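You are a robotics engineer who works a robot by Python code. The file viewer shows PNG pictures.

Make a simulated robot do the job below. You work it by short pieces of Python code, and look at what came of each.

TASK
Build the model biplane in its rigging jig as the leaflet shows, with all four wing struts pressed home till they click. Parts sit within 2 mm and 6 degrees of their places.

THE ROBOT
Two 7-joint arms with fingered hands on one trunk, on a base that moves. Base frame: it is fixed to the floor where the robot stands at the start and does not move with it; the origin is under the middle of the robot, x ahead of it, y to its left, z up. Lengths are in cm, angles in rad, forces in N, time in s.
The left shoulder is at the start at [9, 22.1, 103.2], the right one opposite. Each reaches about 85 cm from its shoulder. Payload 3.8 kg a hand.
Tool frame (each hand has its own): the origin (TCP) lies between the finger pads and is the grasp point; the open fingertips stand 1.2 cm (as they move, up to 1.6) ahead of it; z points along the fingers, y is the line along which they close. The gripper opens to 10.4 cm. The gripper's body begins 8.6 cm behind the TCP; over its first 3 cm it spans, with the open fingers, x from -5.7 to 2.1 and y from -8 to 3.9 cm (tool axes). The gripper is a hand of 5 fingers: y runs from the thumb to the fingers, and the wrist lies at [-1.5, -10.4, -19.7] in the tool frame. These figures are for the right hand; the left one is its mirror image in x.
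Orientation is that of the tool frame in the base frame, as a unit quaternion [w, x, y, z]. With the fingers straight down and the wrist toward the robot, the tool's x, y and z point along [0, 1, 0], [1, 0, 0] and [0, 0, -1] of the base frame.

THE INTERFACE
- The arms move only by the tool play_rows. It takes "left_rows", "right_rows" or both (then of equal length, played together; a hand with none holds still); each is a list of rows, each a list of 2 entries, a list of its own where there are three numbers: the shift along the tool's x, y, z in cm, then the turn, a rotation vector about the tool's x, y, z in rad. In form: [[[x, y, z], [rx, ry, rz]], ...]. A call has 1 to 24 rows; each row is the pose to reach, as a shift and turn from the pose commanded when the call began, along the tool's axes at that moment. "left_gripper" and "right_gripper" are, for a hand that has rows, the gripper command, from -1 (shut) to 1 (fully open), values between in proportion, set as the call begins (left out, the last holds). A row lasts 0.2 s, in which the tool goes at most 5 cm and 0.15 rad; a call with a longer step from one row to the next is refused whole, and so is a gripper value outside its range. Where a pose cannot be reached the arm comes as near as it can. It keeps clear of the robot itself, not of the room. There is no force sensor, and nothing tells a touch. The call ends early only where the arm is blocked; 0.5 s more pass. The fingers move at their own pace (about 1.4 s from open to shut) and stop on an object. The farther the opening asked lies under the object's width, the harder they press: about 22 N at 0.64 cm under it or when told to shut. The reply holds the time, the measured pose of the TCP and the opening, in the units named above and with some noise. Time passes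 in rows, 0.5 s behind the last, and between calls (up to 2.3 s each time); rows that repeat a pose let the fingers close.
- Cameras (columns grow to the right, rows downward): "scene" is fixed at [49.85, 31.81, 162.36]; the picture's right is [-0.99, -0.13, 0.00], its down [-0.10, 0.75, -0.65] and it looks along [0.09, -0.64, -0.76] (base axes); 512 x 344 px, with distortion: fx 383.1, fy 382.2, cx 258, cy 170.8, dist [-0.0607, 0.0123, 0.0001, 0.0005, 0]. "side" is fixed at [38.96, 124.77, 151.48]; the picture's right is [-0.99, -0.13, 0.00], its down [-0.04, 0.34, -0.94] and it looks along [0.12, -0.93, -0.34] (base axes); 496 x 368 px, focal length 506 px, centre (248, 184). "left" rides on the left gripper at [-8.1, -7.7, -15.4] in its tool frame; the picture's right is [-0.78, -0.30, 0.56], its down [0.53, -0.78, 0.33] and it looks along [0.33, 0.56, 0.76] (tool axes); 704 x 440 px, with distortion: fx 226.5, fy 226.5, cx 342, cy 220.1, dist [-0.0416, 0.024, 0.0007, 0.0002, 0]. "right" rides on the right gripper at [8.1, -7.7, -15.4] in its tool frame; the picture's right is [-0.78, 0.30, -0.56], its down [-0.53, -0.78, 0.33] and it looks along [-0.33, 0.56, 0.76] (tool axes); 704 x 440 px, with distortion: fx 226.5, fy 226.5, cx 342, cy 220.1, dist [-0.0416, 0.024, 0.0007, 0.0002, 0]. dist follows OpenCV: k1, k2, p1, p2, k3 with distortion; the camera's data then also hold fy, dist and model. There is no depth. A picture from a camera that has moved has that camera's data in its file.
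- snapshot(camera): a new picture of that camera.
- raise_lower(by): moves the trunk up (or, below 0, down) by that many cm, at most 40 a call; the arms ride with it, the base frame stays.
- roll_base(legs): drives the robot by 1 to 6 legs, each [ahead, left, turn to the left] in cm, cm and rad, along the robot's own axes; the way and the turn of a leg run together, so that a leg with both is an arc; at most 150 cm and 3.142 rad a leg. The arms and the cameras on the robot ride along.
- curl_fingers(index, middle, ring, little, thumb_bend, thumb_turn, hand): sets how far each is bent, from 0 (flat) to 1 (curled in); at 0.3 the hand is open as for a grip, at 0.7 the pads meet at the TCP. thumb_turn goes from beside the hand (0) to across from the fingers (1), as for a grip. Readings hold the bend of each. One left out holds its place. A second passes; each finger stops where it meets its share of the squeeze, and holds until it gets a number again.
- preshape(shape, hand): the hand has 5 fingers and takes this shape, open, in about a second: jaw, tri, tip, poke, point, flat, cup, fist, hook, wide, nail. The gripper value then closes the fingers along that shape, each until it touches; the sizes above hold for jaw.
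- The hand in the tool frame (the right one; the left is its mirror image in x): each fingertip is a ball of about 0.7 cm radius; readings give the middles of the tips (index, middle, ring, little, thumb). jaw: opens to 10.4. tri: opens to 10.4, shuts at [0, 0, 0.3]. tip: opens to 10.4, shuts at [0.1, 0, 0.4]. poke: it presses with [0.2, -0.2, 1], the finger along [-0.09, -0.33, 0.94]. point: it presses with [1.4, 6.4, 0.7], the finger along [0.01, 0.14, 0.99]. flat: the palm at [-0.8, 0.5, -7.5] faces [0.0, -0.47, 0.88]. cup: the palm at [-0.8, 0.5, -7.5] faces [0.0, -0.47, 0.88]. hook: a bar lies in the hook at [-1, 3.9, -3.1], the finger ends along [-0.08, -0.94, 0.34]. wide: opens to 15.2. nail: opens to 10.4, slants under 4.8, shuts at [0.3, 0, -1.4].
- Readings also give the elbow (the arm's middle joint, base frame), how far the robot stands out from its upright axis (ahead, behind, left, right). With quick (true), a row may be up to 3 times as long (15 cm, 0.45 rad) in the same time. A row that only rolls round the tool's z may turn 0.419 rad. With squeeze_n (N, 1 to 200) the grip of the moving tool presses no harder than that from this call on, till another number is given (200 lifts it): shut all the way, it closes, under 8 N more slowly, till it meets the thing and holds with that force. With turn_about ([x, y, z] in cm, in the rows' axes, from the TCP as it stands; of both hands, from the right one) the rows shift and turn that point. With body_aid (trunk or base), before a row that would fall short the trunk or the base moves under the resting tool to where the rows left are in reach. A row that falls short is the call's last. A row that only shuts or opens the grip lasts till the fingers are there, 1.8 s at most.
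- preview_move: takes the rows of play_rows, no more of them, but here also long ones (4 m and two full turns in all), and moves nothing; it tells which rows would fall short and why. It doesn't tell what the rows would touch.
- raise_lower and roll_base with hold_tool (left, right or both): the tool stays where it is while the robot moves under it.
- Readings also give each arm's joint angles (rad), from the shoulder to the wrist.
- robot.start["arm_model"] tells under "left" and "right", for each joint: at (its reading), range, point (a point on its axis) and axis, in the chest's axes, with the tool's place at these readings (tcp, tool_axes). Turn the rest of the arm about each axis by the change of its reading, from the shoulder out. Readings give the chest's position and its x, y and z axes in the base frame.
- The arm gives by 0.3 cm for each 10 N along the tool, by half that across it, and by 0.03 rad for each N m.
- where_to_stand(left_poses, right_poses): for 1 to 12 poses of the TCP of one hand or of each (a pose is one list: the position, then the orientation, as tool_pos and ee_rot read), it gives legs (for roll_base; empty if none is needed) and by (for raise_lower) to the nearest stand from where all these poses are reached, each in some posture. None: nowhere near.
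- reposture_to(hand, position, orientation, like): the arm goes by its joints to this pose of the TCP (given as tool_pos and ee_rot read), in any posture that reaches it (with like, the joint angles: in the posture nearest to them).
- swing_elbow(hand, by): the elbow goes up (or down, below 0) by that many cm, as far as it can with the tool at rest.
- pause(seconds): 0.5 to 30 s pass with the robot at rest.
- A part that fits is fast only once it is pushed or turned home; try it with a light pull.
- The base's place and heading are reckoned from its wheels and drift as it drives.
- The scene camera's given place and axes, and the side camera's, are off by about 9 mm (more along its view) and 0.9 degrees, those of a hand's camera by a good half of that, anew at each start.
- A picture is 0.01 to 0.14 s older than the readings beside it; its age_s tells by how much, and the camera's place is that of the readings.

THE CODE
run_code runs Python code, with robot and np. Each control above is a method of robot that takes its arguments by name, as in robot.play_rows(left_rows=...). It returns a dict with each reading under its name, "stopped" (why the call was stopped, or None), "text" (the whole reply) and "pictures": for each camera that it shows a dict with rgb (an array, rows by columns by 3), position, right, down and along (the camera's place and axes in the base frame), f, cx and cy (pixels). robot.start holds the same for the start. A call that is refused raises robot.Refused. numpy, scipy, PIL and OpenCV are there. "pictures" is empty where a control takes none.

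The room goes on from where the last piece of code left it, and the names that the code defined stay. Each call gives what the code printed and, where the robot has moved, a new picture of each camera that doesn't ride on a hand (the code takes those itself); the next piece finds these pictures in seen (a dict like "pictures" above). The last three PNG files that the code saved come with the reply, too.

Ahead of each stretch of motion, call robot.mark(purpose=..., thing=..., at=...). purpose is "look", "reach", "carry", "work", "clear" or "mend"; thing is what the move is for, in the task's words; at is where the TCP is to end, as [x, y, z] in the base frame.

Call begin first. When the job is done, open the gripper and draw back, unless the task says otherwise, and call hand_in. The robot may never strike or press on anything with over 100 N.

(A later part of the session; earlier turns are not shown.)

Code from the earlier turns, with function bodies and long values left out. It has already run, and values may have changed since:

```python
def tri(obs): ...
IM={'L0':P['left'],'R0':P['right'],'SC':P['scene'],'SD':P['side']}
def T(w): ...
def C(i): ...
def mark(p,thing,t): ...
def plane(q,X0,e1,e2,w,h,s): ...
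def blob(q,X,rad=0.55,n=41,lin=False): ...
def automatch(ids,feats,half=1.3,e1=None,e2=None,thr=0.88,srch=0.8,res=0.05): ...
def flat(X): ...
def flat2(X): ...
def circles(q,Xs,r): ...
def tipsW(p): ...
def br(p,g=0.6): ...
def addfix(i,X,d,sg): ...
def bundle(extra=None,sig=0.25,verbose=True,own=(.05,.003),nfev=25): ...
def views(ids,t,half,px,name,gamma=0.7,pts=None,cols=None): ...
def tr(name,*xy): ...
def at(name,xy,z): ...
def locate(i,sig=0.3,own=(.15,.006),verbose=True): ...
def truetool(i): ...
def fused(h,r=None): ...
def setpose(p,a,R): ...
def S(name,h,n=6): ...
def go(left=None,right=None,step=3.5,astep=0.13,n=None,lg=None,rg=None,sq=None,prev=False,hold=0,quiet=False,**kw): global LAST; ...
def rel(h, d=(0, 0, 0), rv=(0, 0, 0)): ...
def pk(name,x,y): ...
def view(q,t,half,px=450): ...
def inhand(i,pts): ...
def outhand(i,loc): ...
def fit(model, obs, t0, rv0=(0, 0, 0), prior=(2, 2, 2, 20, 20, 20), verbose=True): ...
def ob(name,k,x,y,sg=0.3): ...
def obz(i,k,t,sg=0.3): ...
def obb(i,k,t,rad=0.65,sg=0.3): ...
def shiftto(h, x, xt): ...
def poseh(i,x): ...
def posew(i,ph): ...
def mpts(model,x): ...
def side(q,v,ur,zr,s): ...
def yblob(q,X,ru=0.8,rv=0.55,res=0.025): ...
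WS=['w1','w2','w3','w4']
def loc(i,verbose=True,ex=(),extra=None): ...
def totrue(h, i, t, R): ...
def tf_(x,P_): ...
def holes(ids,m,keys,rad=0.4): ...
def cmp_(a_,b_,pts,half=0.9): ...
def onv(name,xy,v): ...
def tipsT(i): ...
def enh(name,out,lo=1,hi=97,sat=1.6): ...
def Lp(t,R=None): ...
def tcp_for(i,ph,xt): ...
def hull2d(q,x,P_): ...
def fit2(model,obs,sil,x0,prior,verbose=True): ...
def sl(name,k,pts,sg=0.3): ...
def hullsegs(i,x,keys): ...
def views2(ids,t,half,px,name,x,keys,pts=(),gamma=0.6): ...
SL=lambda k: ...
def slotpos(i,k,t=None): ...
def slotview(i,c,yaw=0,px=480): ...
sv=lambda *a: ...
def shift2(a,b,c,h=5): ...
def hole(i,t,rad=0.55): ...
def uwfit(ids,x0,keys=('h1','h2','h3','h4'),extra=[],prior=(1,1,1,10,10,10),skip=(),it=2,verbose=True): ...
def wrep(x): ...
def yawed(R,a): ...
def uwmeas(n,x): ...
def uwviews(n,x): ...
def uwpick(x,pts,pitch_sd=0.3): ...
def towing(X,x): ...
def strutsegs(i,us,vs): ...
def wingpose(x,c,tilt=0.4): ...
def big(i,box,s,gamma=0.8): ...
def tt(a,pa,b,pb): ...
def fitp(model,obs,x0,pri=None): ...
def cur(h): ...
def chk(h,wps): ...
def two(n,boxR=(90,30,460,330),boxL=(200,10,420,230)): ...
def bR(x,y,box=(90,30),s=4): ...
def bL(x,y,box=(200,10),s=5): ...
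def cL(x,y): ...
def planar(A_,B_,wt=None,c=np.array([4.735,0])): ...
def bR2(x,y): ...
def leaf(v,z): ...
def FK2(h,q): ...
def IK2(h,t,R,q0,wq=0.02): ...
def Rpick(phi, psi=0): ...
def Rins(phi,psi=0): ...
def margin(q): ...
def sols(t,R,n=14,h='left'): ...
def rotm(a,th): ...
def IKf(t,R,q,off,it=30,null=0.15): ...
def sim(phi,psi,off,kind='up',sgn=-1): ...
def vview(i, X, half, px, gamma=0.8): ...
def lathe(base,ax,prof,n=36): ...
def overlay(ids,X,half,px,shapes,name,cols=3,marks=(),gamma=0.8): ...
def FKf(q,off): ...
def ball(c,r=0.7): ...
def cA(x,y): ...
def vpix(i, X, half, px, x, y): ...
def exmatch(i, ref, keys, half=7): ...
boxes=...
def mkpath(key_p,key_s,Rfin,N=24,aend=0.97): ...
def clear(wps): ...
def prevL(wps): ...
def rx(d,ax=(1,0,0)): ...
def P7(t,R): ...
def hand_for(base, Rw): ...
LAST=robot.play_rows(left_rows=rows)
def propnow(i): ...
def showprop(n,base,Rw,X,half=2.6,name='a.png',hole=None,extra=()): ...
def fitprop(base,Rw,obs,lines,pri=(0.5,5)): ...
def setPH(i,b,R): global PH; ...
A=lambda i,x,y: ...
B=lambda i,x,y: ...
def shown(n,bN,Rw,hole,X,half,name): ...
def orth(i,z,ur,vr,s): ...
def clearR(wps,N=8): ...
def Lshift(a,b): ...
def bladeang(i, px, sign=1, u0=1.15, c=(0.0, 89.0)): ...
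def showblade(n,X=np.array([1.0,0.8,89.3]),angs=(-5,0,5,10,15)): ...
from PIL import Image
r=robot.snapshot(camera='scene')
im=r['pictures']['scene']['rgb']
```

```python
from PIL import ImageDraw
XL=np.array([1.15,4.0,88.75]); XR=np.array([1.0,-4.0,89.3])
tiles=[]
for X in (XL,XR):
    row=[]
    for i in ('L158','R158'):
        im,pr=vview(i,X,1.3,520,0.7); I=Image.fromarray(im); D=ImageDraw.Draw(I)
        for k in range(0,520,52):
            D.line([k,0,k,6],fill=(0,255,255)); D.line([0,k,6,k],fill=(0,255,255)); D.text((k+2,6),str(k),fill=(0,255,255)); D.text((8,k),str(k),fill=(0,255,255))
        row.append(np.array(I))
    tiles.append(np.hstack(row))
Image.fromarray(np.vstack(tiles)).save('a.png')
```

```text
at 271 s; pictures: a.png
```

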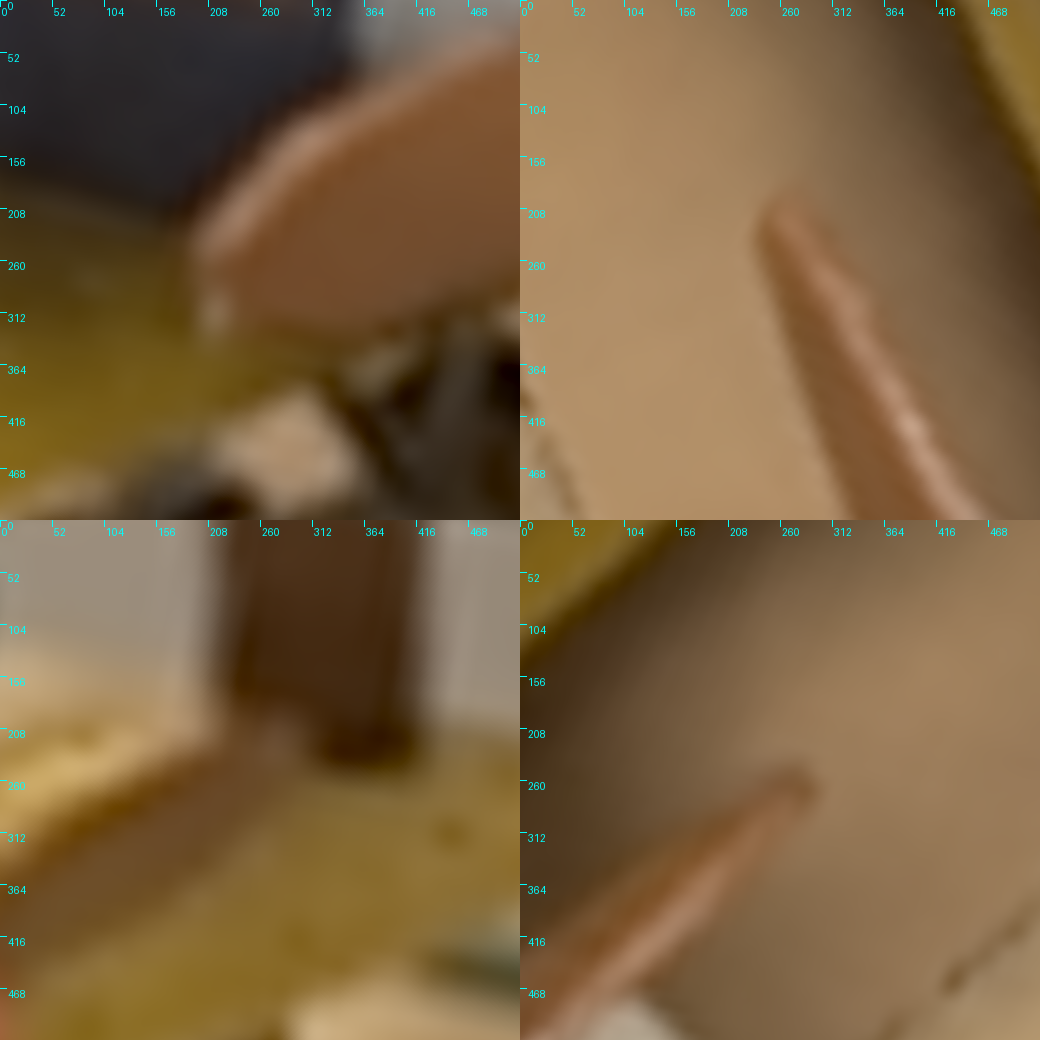

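```python
def tip3(X,pl,pr_):
    o=[(C('L158'),vpix('L158',X,1.3,520,*pl)),(C('R158'),vpix('R158',X,1.3,520,*pr_))]
    Y,e=tri(o); return T(Y),e
a,e1=tip3(XL,(212,272),(262,208)); b,e2=tip3(XR,(290,215),(285,262))
print(a,e1,b,e2); d=a-b; print('len',np.linalg.norm(d),'roll',np.degrees(np.arctan2(d[2],d[1])),'yaw',np.degrees(np.arctan2(d[0],d[1])),'mid',(a+b)/2)
print(LAST['left_fingertips'], LAST['left_grip_width'])
print(tipsT('L158'))
```

```text
[ 1.269  4.238 88.723] [array([ 0.1, -0. ]), array([0. , 0.1])] [ 0.877 -4.067 89.534] [array([ 0.1, -0. ]), array([-0. ,  0.1])]
len 8.354137127829803 roll -5.578579640532976 yaw 2.705392963350072 mid [ 1.073  0.086 89.129]
[[0.03, 2.3, 0.41], [0.91, -0.28, -4.75], [2.53, -0.71, -5.6], [3.7, -0.75, -6.17], [-0.04, -2.38, 0.25]] 3.15
[[ -4.524   6.485  89.4  ]
 [ -9.471   8.238  91.952]
 [-10.896   7.205  92.611]
 [-11.897   6.399  92.82 ]
 [ -4.442   7.337  94.005]]
at 271 s; pictures: none, as the robot has not moved
```

```python
# leading edge of upper wing: marks along u at z=92.45
overlay(['R158','L158'],np.array([2.0,3.0,91.0]),5.0,700,[],'a.png',cols=2,marks=[(u,v,92.5) for u in (2.0,2.5,3.0) for v in (2,4,6)])
t0,R0=cur('left')
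wps=[(np.array([-2.0,4.6,90.1]),R0),(np.array([-0.6,3.8,89.8]),R0),(np.array([0.52,3.6,89.8]),R0),(np.array([0.52,3.6,90.3]),R0)]
print(prevL(wps))
```

```text
every row is in reach
at 271 s; pictures: scene, side, a.png
```

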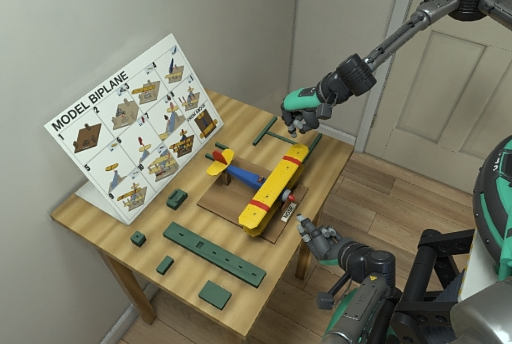

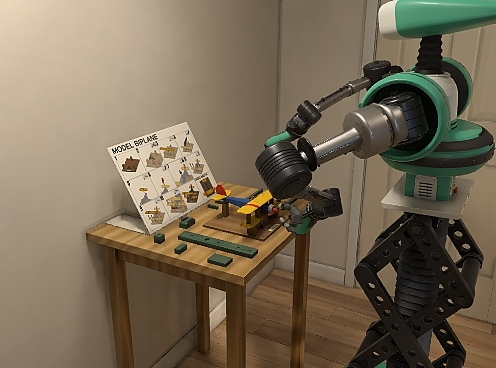

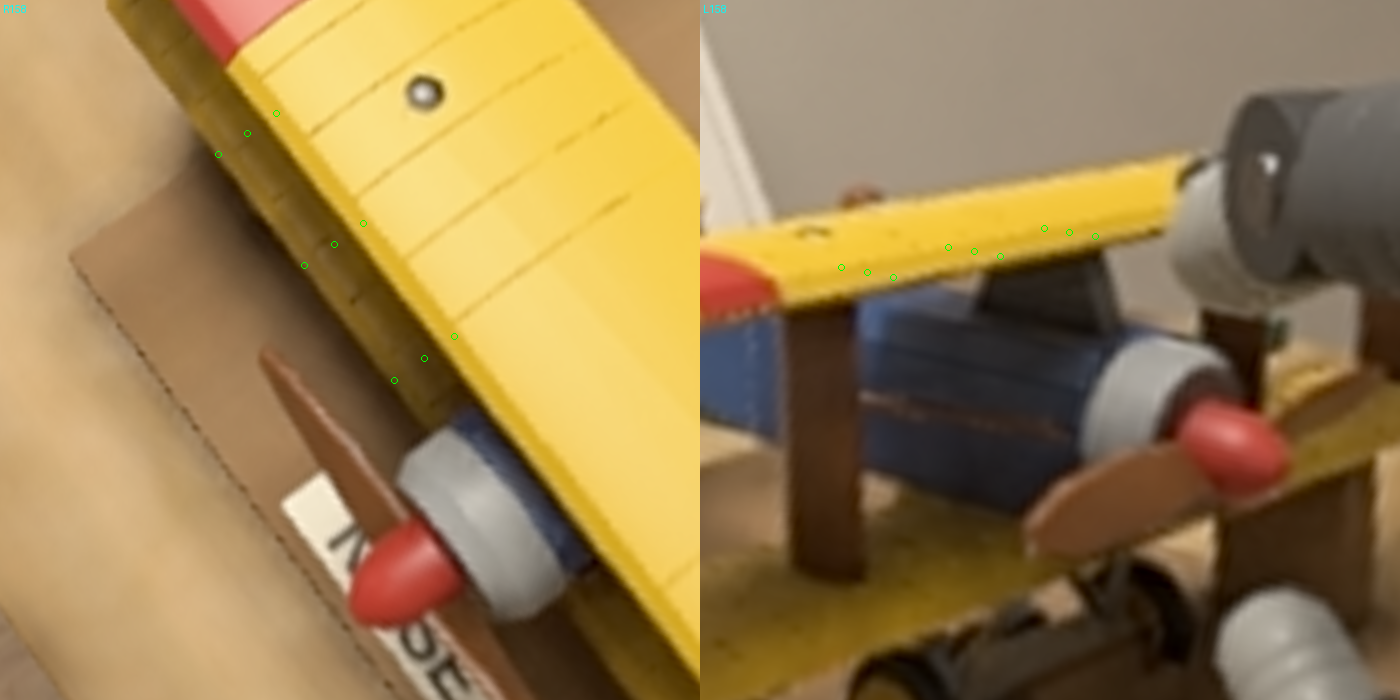

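```python
print(clear(wps), boxes)
mark('mend','propeller: level the blades',(0.5,3.6,90.2))
chk('left',wps[:3])
r=go(left=wps[:3],step=1.6,sq=None)
S('L159','left',8); S('R159','right',8)
for i in ('L159','R159'): loc(i,ex=WS)
showblade(159,angs=(-10,-5,0,5))
```

```text
{'uw': (0.9, 3, 1), 'lw': (-0.5, 2, 13), 'fus': (-0.1, 3, 11), 'fin': (14.6, 3, 13), 'table': (1.9, 2, 5), 'jig': (2.7, 2, 2), 'rack': (9.5, 0, 12), 'blk': (30.3, 2, 12), 'right': (8.7, 3, 11)} {'uw': ((2.8, -14, 91.9), (7.6, 14, 92.8)), 'lw': ((2.8, -13, 86.8), (7, 13, 92)), 'fus': ((1.55, -1.5, 87.4), (24, 1.5, 92.3)), 'fin': ((18.5, -4.6, 90), (24, 4.6, 93.8)), 'table': ((-9, -31, 70), (45, 33, 82.3)), 'jig': ((-3, -9.5, 82), (20, 9.5, 82.9)), 'rack': ((1, 16, 82), (24, 21.2, 83.5)), 'blk': ((26.8, 23.8, 82), (29.2, 26.2, 84.5))}
  d [ 3.  -2.4 -1.9] rot(T) deg [0. 0. 0.]
  d [ 4.4 -3.2 -2.2] rot(T) deg [0. 0. 0.]
  d [ 5.52 -3.4  -2.2 ] rot(T) deg [0. 0. 0.]
left T [ 0.638  3.688 89.446] ypr [-105.66   80.87   99.05] err [ 0.118  0.088 -0.354] [ 0.06 -0.15 -0.32] w 3.15 q [ 1.23  0.72 -2.13  2.05 -0.3  -0.9  -1.17]
L159 n 18 rms 0.11 {} own [ 0.121  0.043  0.038  0.001 -0.001  0.001] tool [ 0.777  3.7   89.512] [-105.396   80.79    99.269] minus given [0.139 0.012 0.066]
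    []
R159 n 21 rms 0.06 {} own [-0.019 -0.036 -0.003 -0.001  0.001  0.   ] tool [ 5.841 -9.996 99.093] [-0.124 -0.242  0.218] minus given [ 0.03   0.059 -0.004]
    []
index [ 1.04  3.15 87.26]
at 272 s; pictures: scene, side, a.png
```

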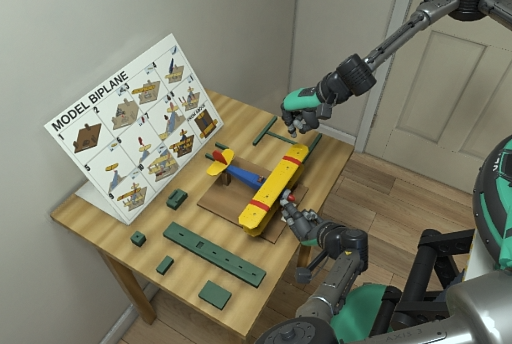

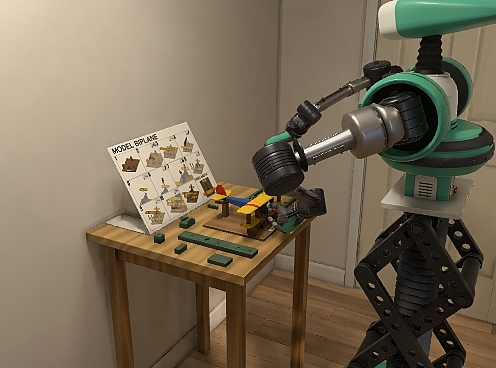

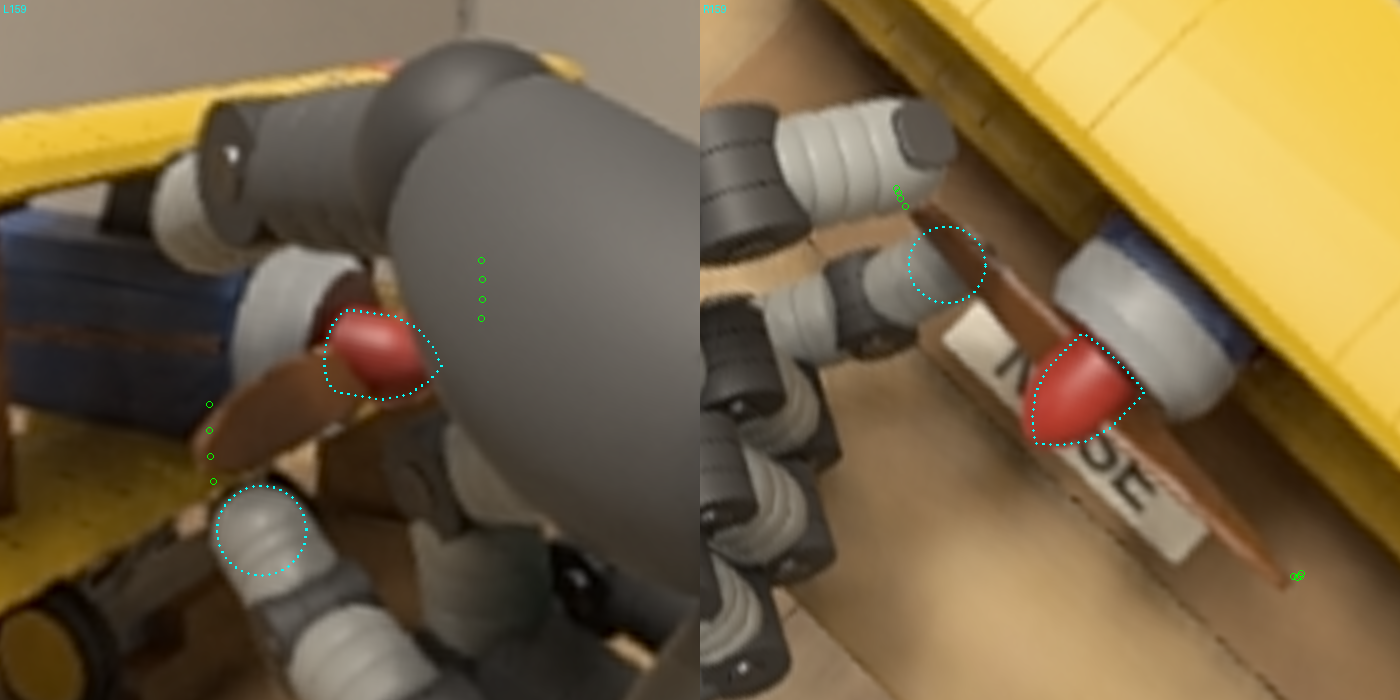

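```python
t0,R0=cur('left')
r=go(left=[(t0+np.array([0,0,0.5]),R0)],n=5)
S('L160','left',8); S('R160','right',8)
for i in ('L160','R160'): loc(i,ex=WS)
showblade(160,angs=(-10,-5,0,5))
```

```text
left T [ 0.501  3.578 90.008] ypr [-105.79   80.83   98.87] err [-0.019 -0.022 -0.292] [ 0.03 -0.12 -0.29] w 3.15 q [ 1.24  0.72 -2.12  2.07 -0.29 -0.91 -1.18]
L160 n 18 rms 0.12 {} own [0.117 0.049 0.047 0.001 0.    0.   ] tool [ 0.63   3.572 90.07 ] [-105.51    80.787   99.17 ] minus given [ 0.129 -0.006  0.062]
    []
R160 n 20 rms 0.06 {} own [-0.027 -0.045 -0.017 -0.002  0.001  0.001] tool [  5.847 -10.014  99.099] [-0.129 -0.228  0.228] minus given [0.039 0.079 0.01 ]
    []
index [ 0.89  3.02 87.81]
at 273 s; pictures: scene, side, a.png
```

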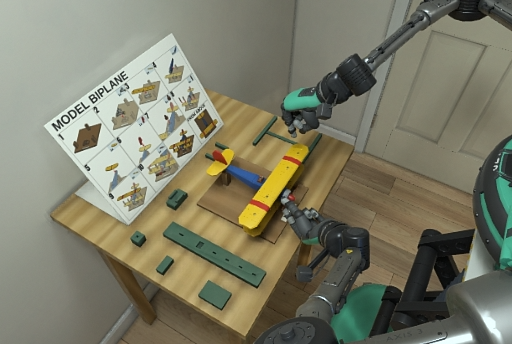

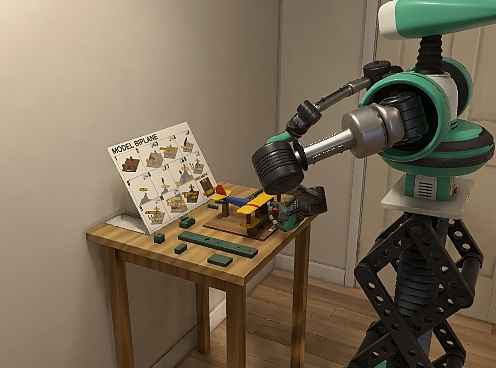

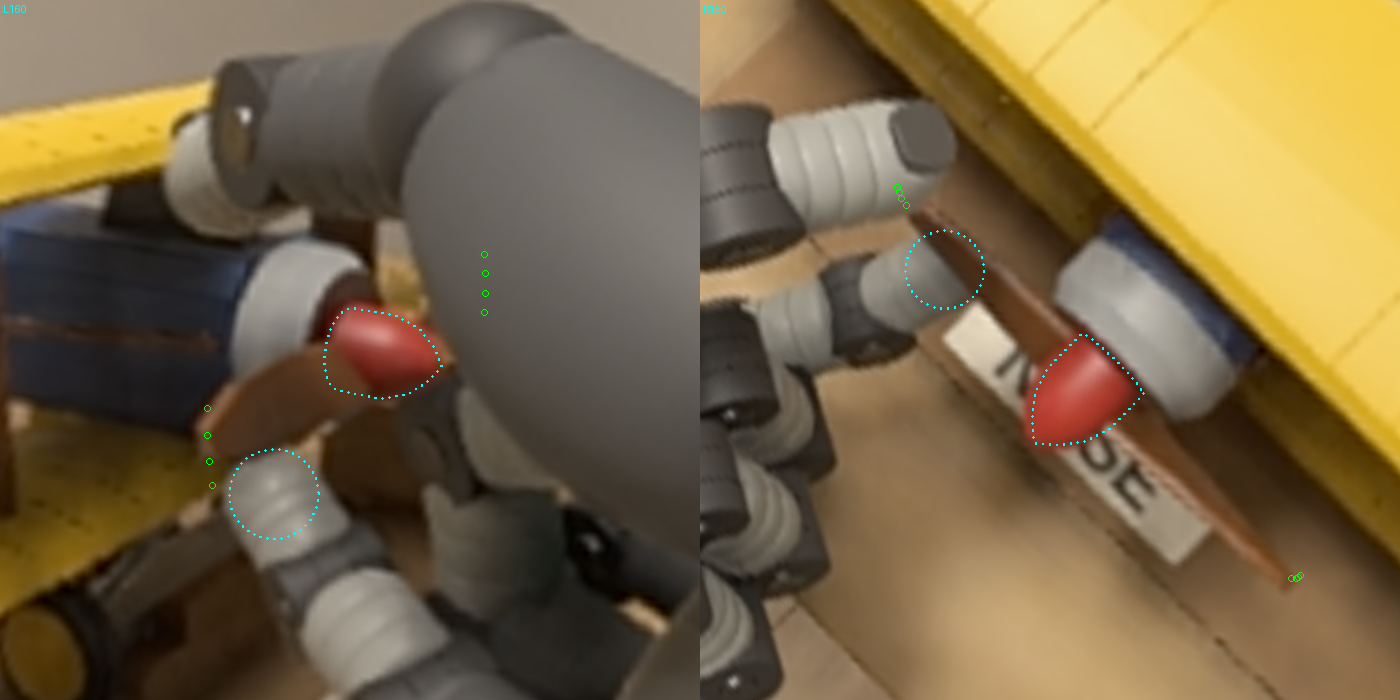

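```python
t0,R0=cur('left')
r=go(left=[(t0+np.array([0,0,0.13]),R0)],n=2)
S('L161','left',8); S('R161','right',8)
for i in ('L161','R161'): loc(i,ex=WS)
showblade(161,angs=(-10,-5,0,5))
```

```text
left T [ 0.521  3.628 90.057] ypr [-105.67   80.82   98.98] err [ 0.001  0.028 -0.373] [ 0.01 -0.13 -0.27] w 3.15 q [ 1.24  0.72 -2.12  2.07 -0.29 -0.91 -1.18]
L161 n 18 rms 0.10 {} own [ 0.096  0.036 -0.003  0.001 -0.001 -0.   ] tool [ 0.614  3.662 90.122] [-105.316   80.818   99.318] minus given [0.093 0.034 0.064]
    []
R161 n 20 rms 0.06 {} own [-0.009 -0.039 -0.005 -0.001  0.001  0.   ] tool [  5.84  -10.005  99.1  ] [-0.131 -0.232  0.213] minus given [0.042 0.049 0.011]
    []
index [ 0.88  3.11 87.87]
at 274 s; pictures: scene, side, a.png
```

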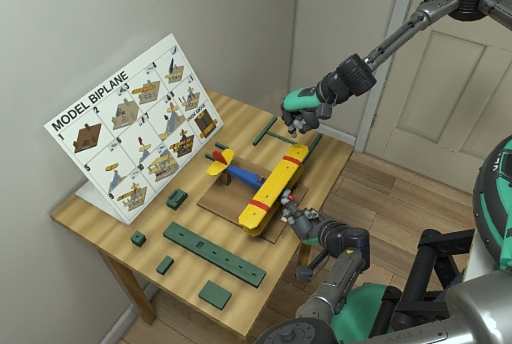

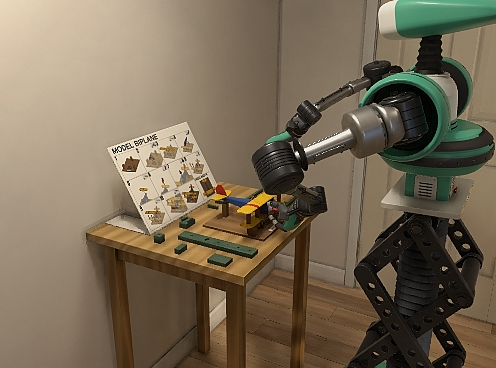

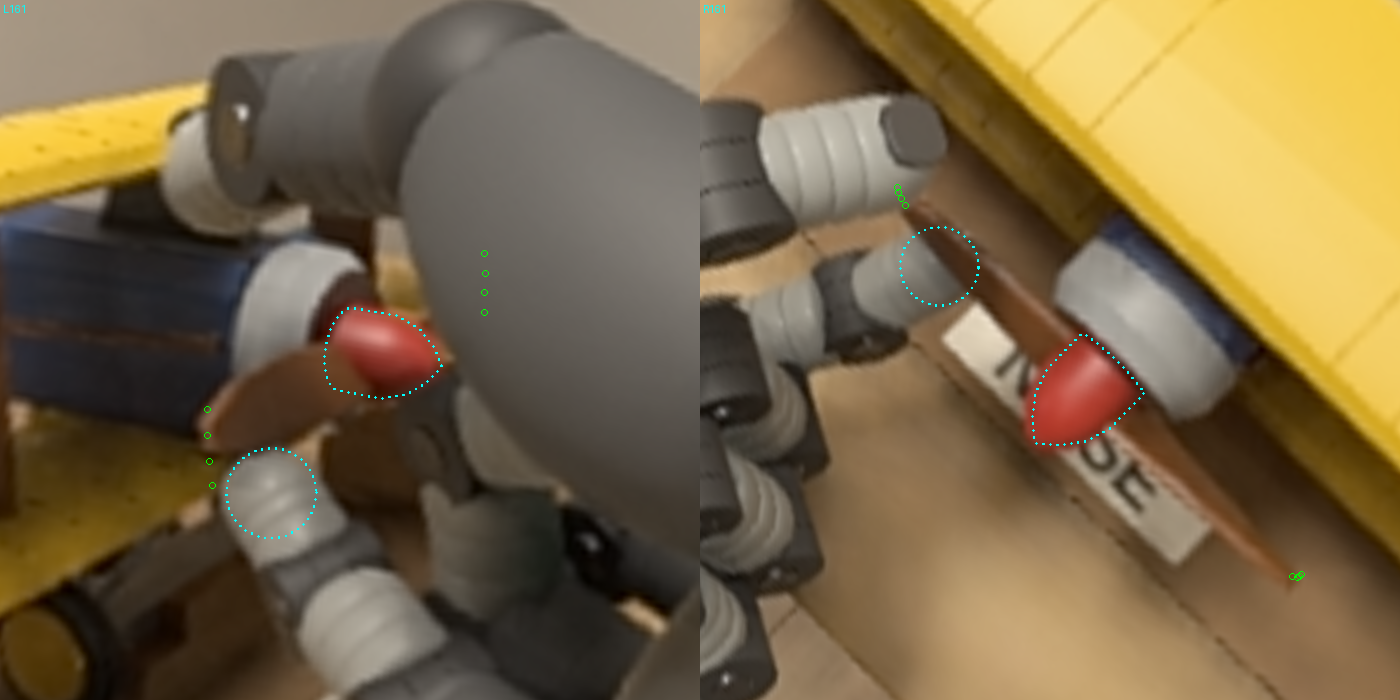

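```python
t0,R0=cur('left')
wps=[(t0+np.array([0,0,-0.55]),R0),(np.array([-1.2,4.2,89.8]),R0),(np.array([-2.6,5.1,90.4]),R0),(np.array([-5.0,7.0,92.0]),R0)]
print(prevL(wps))
mark('clear','propeller',(-5,7,92))
r=go(left=wps,step=1.2)
S('L162','left',8); S('R162','right',8)
for i in ('L162','R162'): loc(i,ex=WS)
showblade(162,angs=(-10,-5,0,5))
XL=np.array([1.15,4.0,89.0]); XR=np.array([1.0,-4.0,89.2])
tiles=[]
for X in (XL,XR):
    row=[]
    for i in ('L162','R162'):
        im,pr=vview(i,X,1.3,520,0.7); I=Image.fromarray(im); D=ImageDraw.Draw(I)
        for k in range(0,520,52):
            D.line([k,0,k,6],fill=(0,255,255)); D.line([0,k,6,k],fill=(0,255,255)); D.text((k+2,6),str(k),fill=(0,255,255)); D.text((8,k),str(k),fill=(0,255,255))
        row.append(np.array(I))
    tiles.append(np.hstack(row))
Image.fromarray(np.vstack(tiles)).save('b.png')
```

```text
every row is in reach
left T [-5.071  7.029 91.713] ypr [-105.75   80.75   98.88] err [-0.071  0.029 -0.287] [-0.05 -0.1  -0.25] w 3.15 q [ 1.22  0.9  -2.19  2.28 -0.41 -0.97 -1.21]
L162 n 19 rms 0.12 {} own [ 0.172  0.044  0.047 -0.    -0.    -0.001] tool [-4.899  7.061 91.759] [-105.62    80.785   99.03 ] minus given [0.172 0.032 0.046]
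    []
R162 n 20 rms 0.06 {} own [-0.027 -0.046 -0.022 -0.002  0.001  0.001] tool [  5.852 -10.01   99.096] [-0.116 -0.229  0.235] minus given [0.04  0.084 0.013]
    []
index [-4.64  6.51 89.5 ]
at 277 s; pictures: scene, side, a.png, b.png
```

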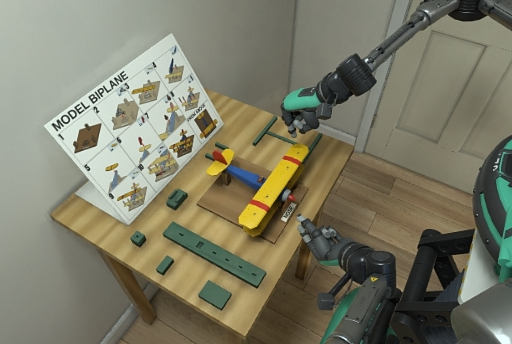

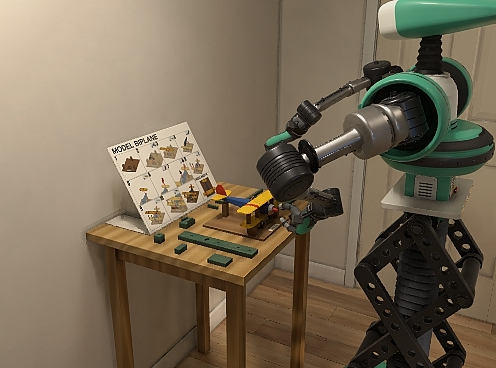

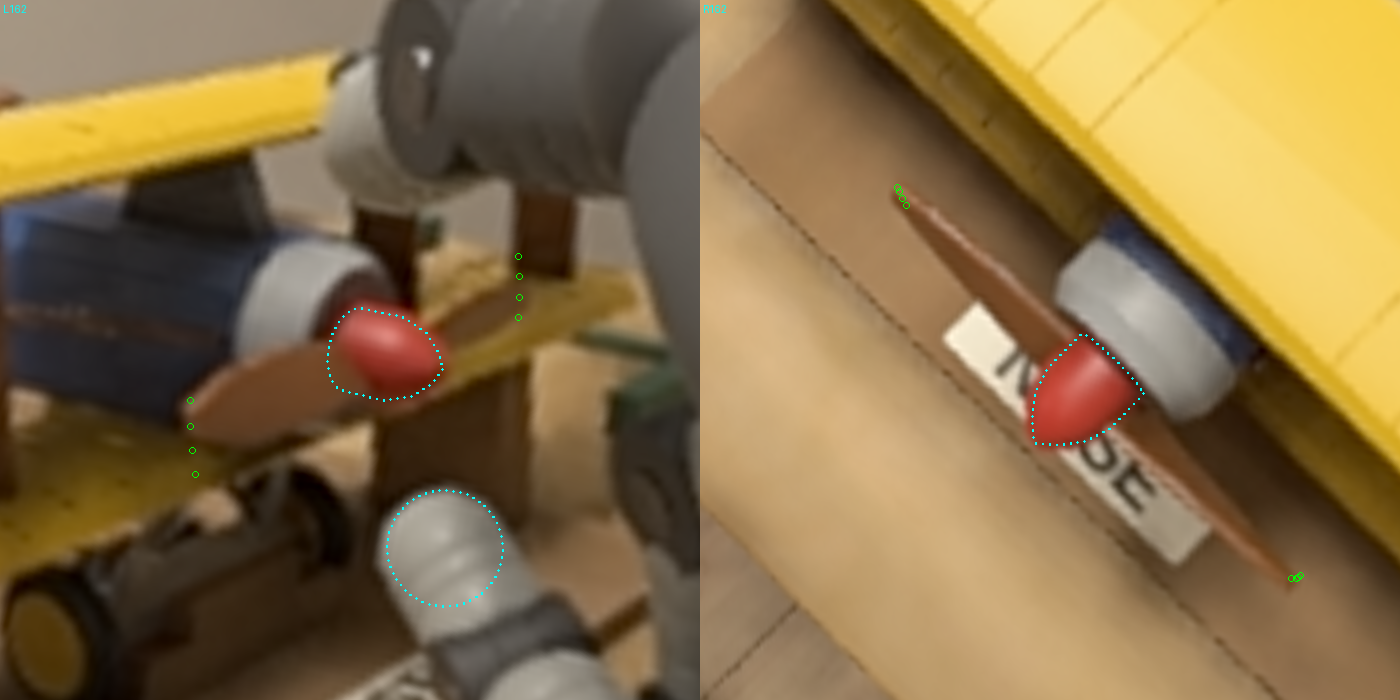

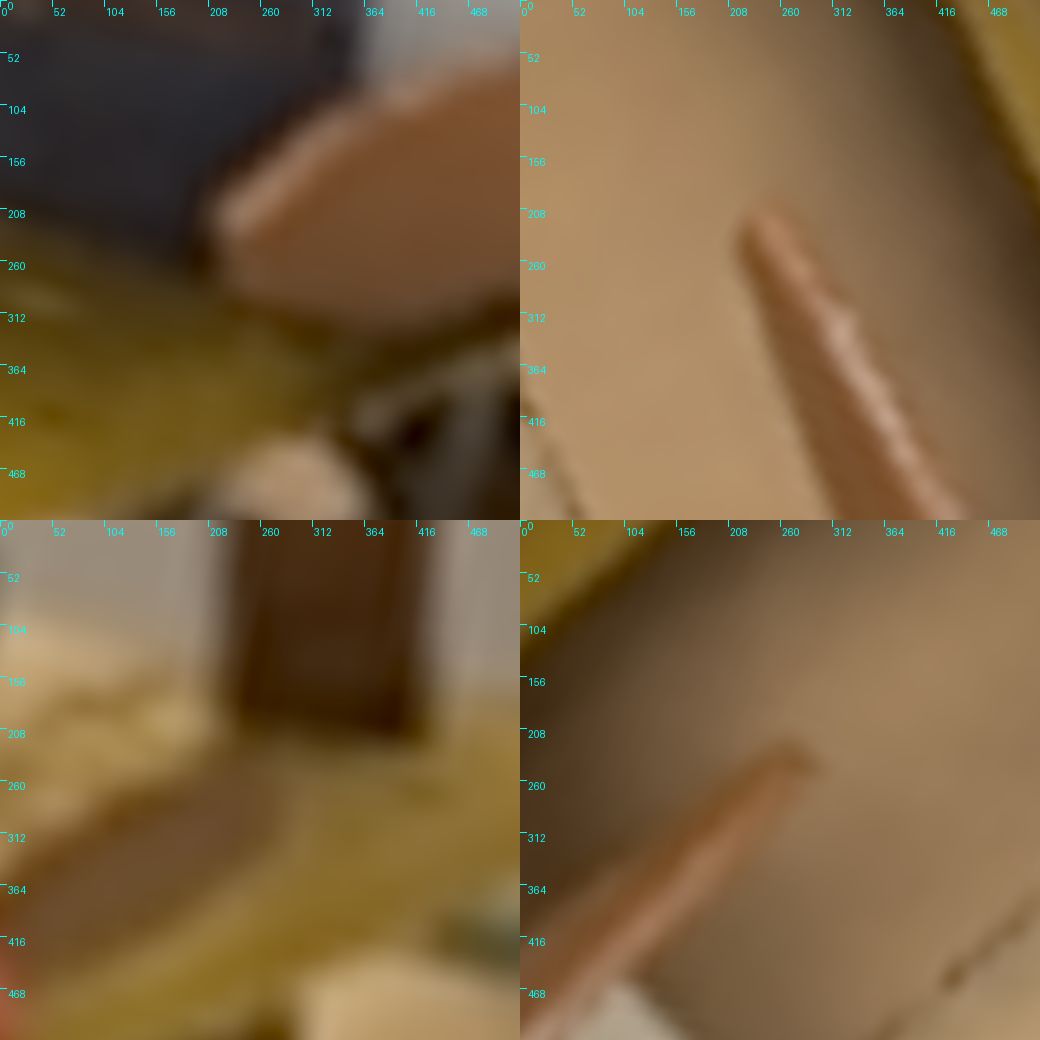

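```python
def tip3(n,X,pl,pr_):
    L,R_='L%d'%n,'R%d'%n
    Y,e=tri([(C(L),vpix(L,X,1.3,520,*pl)),(C(R_),vpix(R_,X,1.3,520,*pr_))]); return T(Y),e
a,e1=tip3(162,XL,(222,243),(243,212)); b,e2=tip3(162,XR,(275,265),(280,235))
print(a,e1,b,e2); d=a-b; print('len',np.linalg.norm(d),'roll',np.degrees(np.arctan2(d[2],d[1])),'yaw',np.degrees(np.arctan2(d[0],d[1])),'mid',(a+b)/2)
Lshift('R158','R162')
Image.fromarray(np.hstack([orth(i,89.0,(-1,4),(-2.5,2.5),110) for i in ('R158','R162')])).save('a.png')
Image.fromarray(np.vstack([IM['L162']['rgb'],IM['R162']['rgb']]).astype(np.uint8)).resize((1056,1320),Image.LANCZOS).save('b.png')
```

```text
[ 1.173  4.236 89.141] [array([-0.1,  0. ]), array([-0. , -0.2])] [ 1.025 -4.17  89.132] [array([ 0.1, -0. ]), array([-0. ,  0.1])]
len 8.406943255906054 roll 0.0643114947661796 yaw 1.0107781852635487 mid [ 1.099  0.033 89.137]
lowtip (np.float64(0.0), np.float64(0.0), 1.0)
uptip (np.float64(0.0), np.float64(0.0), 0.998)
stripeR (np.float64(0.0), np.float64(0.0), 0.999)
cowl (np.float64(0.1), np.float64(0.0), 0.972)
lefttip (np.float64(-2.6), np.float64(-0.1), 0.791)
strut2 (np.float64(0.0), np.float64(0.0), 1.0)
fin (np.float64(0.0), np.float64(0.1), 0.992)
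NOSE (np.float64(0.0), np.float64(0.0), 0.997)
at 277 s; pictures: a.png, b.png
```

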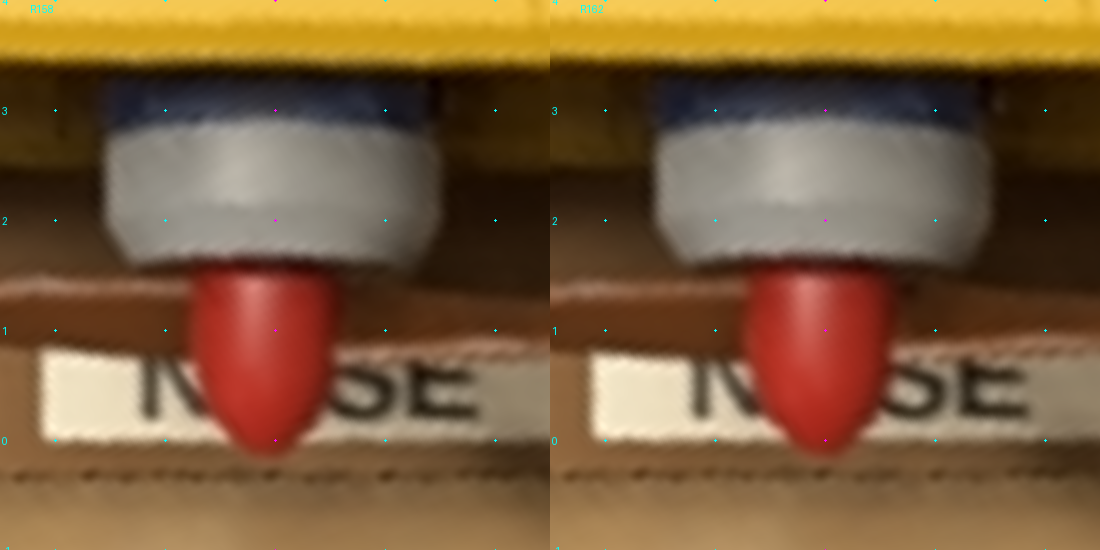

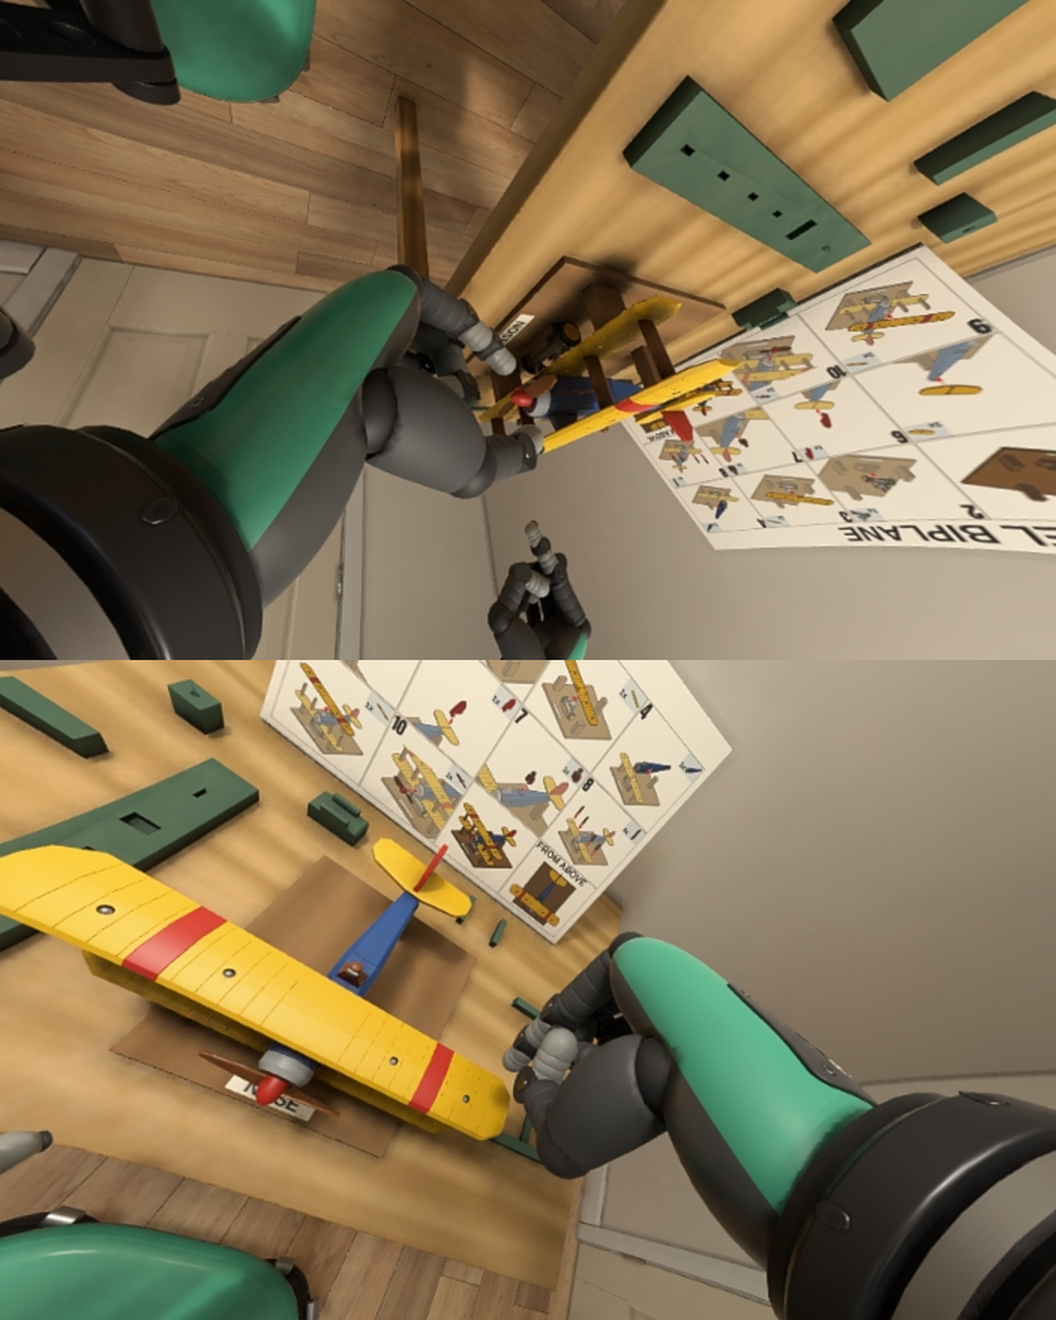

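```python
tl,Rl=cur('left'); tr0,Rr0=cur('right')
wl=[(np.array([-8.0,13.0,98.0]),Rl)]; wr=[(np.array([3.0,-15.0,106.0]),Rr0)]
ok=go(left=wl,right=wr,step=2.0,prev=True)
print(clear(wl),clearR(wr))
if ok:
    mark('clear','model biplane',wl[0][0])
    r=go(left=wl,right=wr,step=2.0,lg=1)
    mark('clear','model biplane',wr[0][0])
    r=robot.preshape(shape='jaw',hand='right'); LAST=r
    print(r['stopped'],r['left_grip_width'],r['right_grip_width'])
    S('R163','right',6); S('L163','left',6)
    Image.fromarray(np.vstack([IM['L163']['rgb'],IM['R163']['rgb']]).astype(np.uint8)).resize((1056,1320),Image.LANCZOS).save('b.png')
```

```text
7 left hand would fall short: row 6, 7 (row 6: joint 4 at its end (1 is at the shoulder); short by 0.6 cm and 0.0 rad; the last pose is in reach with the trunk moved by 5.0 cm; with body_aid the robot looks for a place from which the rows are in reach)
left fingertips at the last pose, as now bent (base frame): [[45.4, -8.5, 95.4], [41.4, -5.1, 98.0], [39.7, -5.5, 98.6], [38.5, -5.9, 98.9], [45.8, -7.8, 100.0]]
right fingertips at the last pose, as now bent (base frame): [[45.6, -38.0, 105.7], [44.7, -38.8, 110.7], [43.7, -40.1, 111.5], [43.2, -41.2, 112.1], [45.3, -37.4, 110.1]]
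{'uw': (8.9, 0, 13), 'lw': (9.4, 0, 13), 'fus': (12.5, 0, 11), 'fin': (24.8, 0, 13), 'table': (11.6, 0, 2), 'jig': (13.8, 0, 2), 'rack': (15.5, 0, 13), 'blk': (35.8, 0, 13), 'right': (15.3, 0, 11)} {}
at 277 s; pictures: scene, side
```

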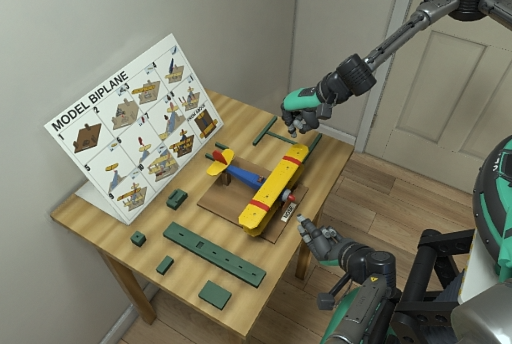

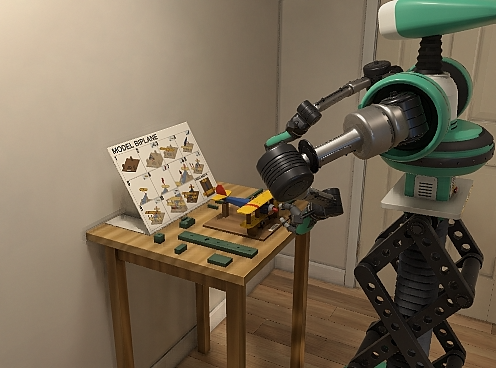

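```python
ok=False
for c_ in [(-7.5,13.0,94.5),(-7.0,13.0,94.0),(-6.0,13.0,94.0)]:
    wl=[(np.array(c_),Rl)]
    ok=go(left=wl,right=wr,step=2.0,prev=True)
    if ok: break
print(c_,clear(wl))
if ok:
    mark('clear','model biplane',wl[0][0])
    r=go(left=wl,right=wr,step=2.0,lg=1)
    mark('clear','model biplane',wr[0][0])
    r=robot.preshape(shape='jaw',hand='right'); LAST=r
    print(r['stopped'],r['left_grip_width'],r['right_grip_width'])
    S('R163','right',6); S('L163','left',6)
    Image.fromarray(np.vstack([IM['L163']['rgb'],IM['R163']['rgb']]).astype(np.uint8)).resize((1056,1320),Image.LANCZOS).save('b.png')
```

```text
7 every row is in reach
(-7.5, 13.0, 94.5) {'uw': (7.1, 0, 13), 'lw': (7.3, 0, 13), 'fus': (10.8, 0, 11), 'fin': (24.0, 0, 13), 'table': (8.1, 0, 2), 'jig': (10.9, 0, 2), 'rack': (12.2, 0, 13), 'blk': (34.2, 0, 13), 'right': (18.1, 0, 11)}
left T [-7.33  13.089 94.116] ypr [-105.74   80.79   98.86] err [ 0.17   0.089 -0.384] [-0.01 -0.1  -0.22] w 10.39 q [ 1.14  1.25 -2.13  2.43 -0.51 -0.8  -1.31]
right T [  2.956 -15.09  105.985] ypr [-0.22 -0.21  0.14] err [-0.044 -0.09  -0.015] [ 0.14 -0.21 -0.22] w 0.0 q [ 1.81  1.03 -1.84  2.22  0.96 -1.22  1.32]
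None 10.39 9.43
at 288 s; pictures: scene, side, b.png
```

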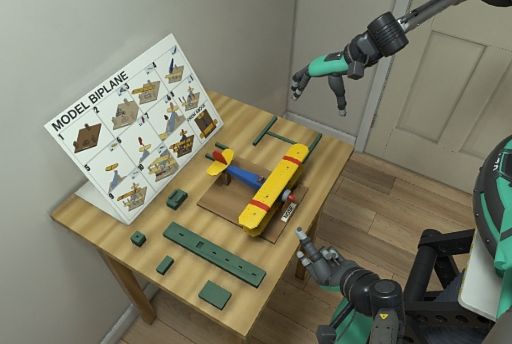

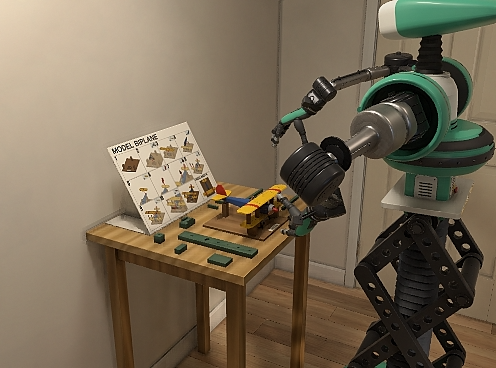

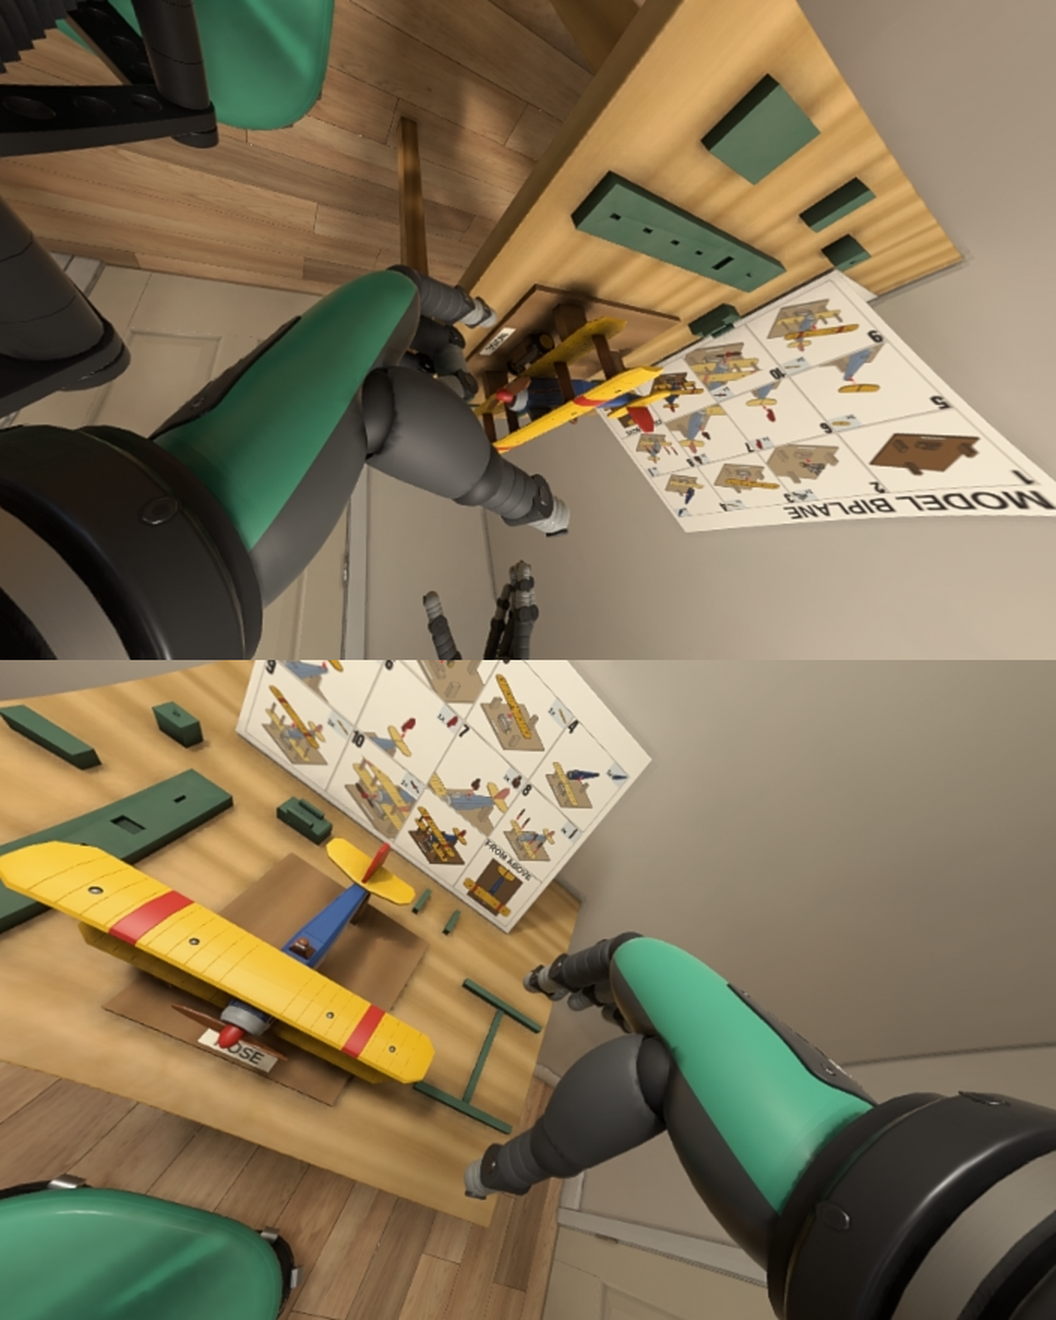

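```python
for i in ('L163','R163'): loc(i,ex=WS)
showblade(163,angs=(-10,-5,0,5))
```

```text
L163 n 21 rms 0.11 {} own [ 0.131  0.077  0.049  0.002  0.    -0.001] tool [-7.191 13.074 94.229] [-105.176   80.793   99.508] minus given [ 0.143 -0.021  0.102]
    []
R163 n 21 rms 0.06 {} own [-0.011 -0.04  -0.029 -0.002  0.001 -0.   ] tool [  3.01  -14.992 106.02 ] [-0.134 -0.266  0.236] minus given [0.045 0.078 0.026]
    []
index [-7.26 12.1  88.43]
at 288 s; pictures: a.png
```

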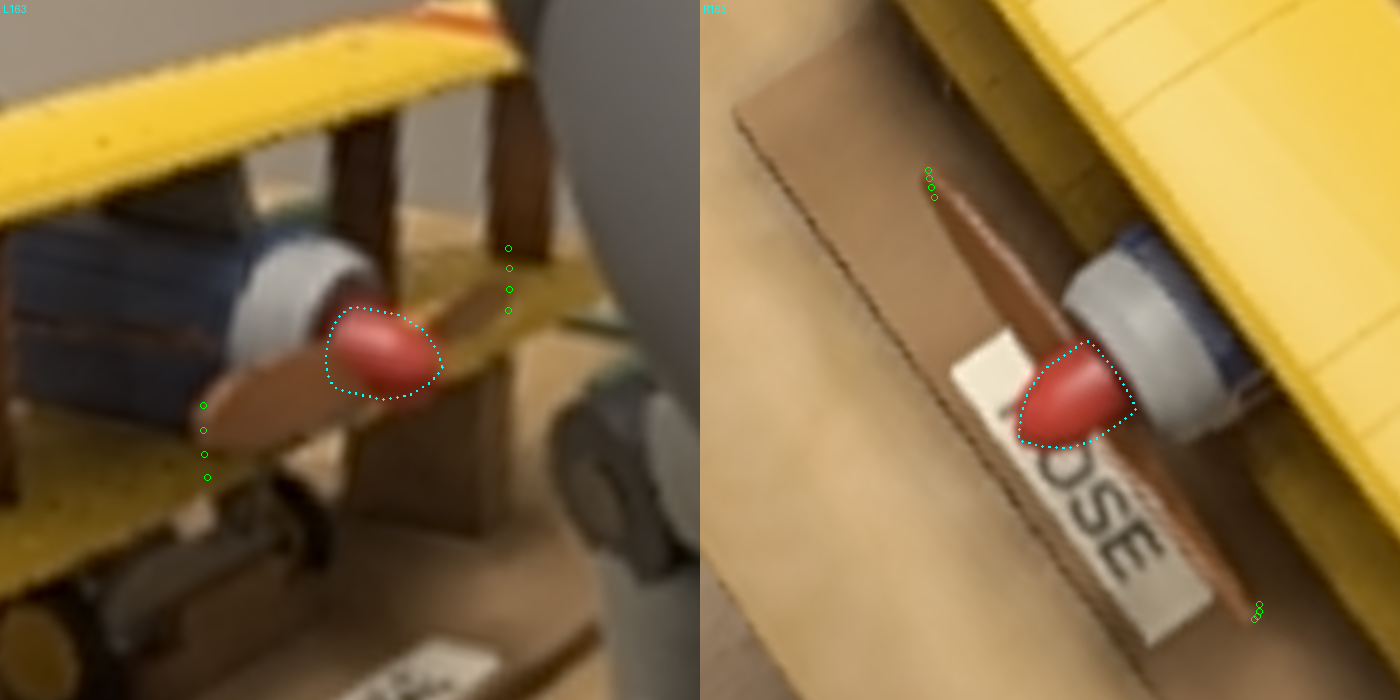

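Request:
hand_in()

```text
Handed in.
```

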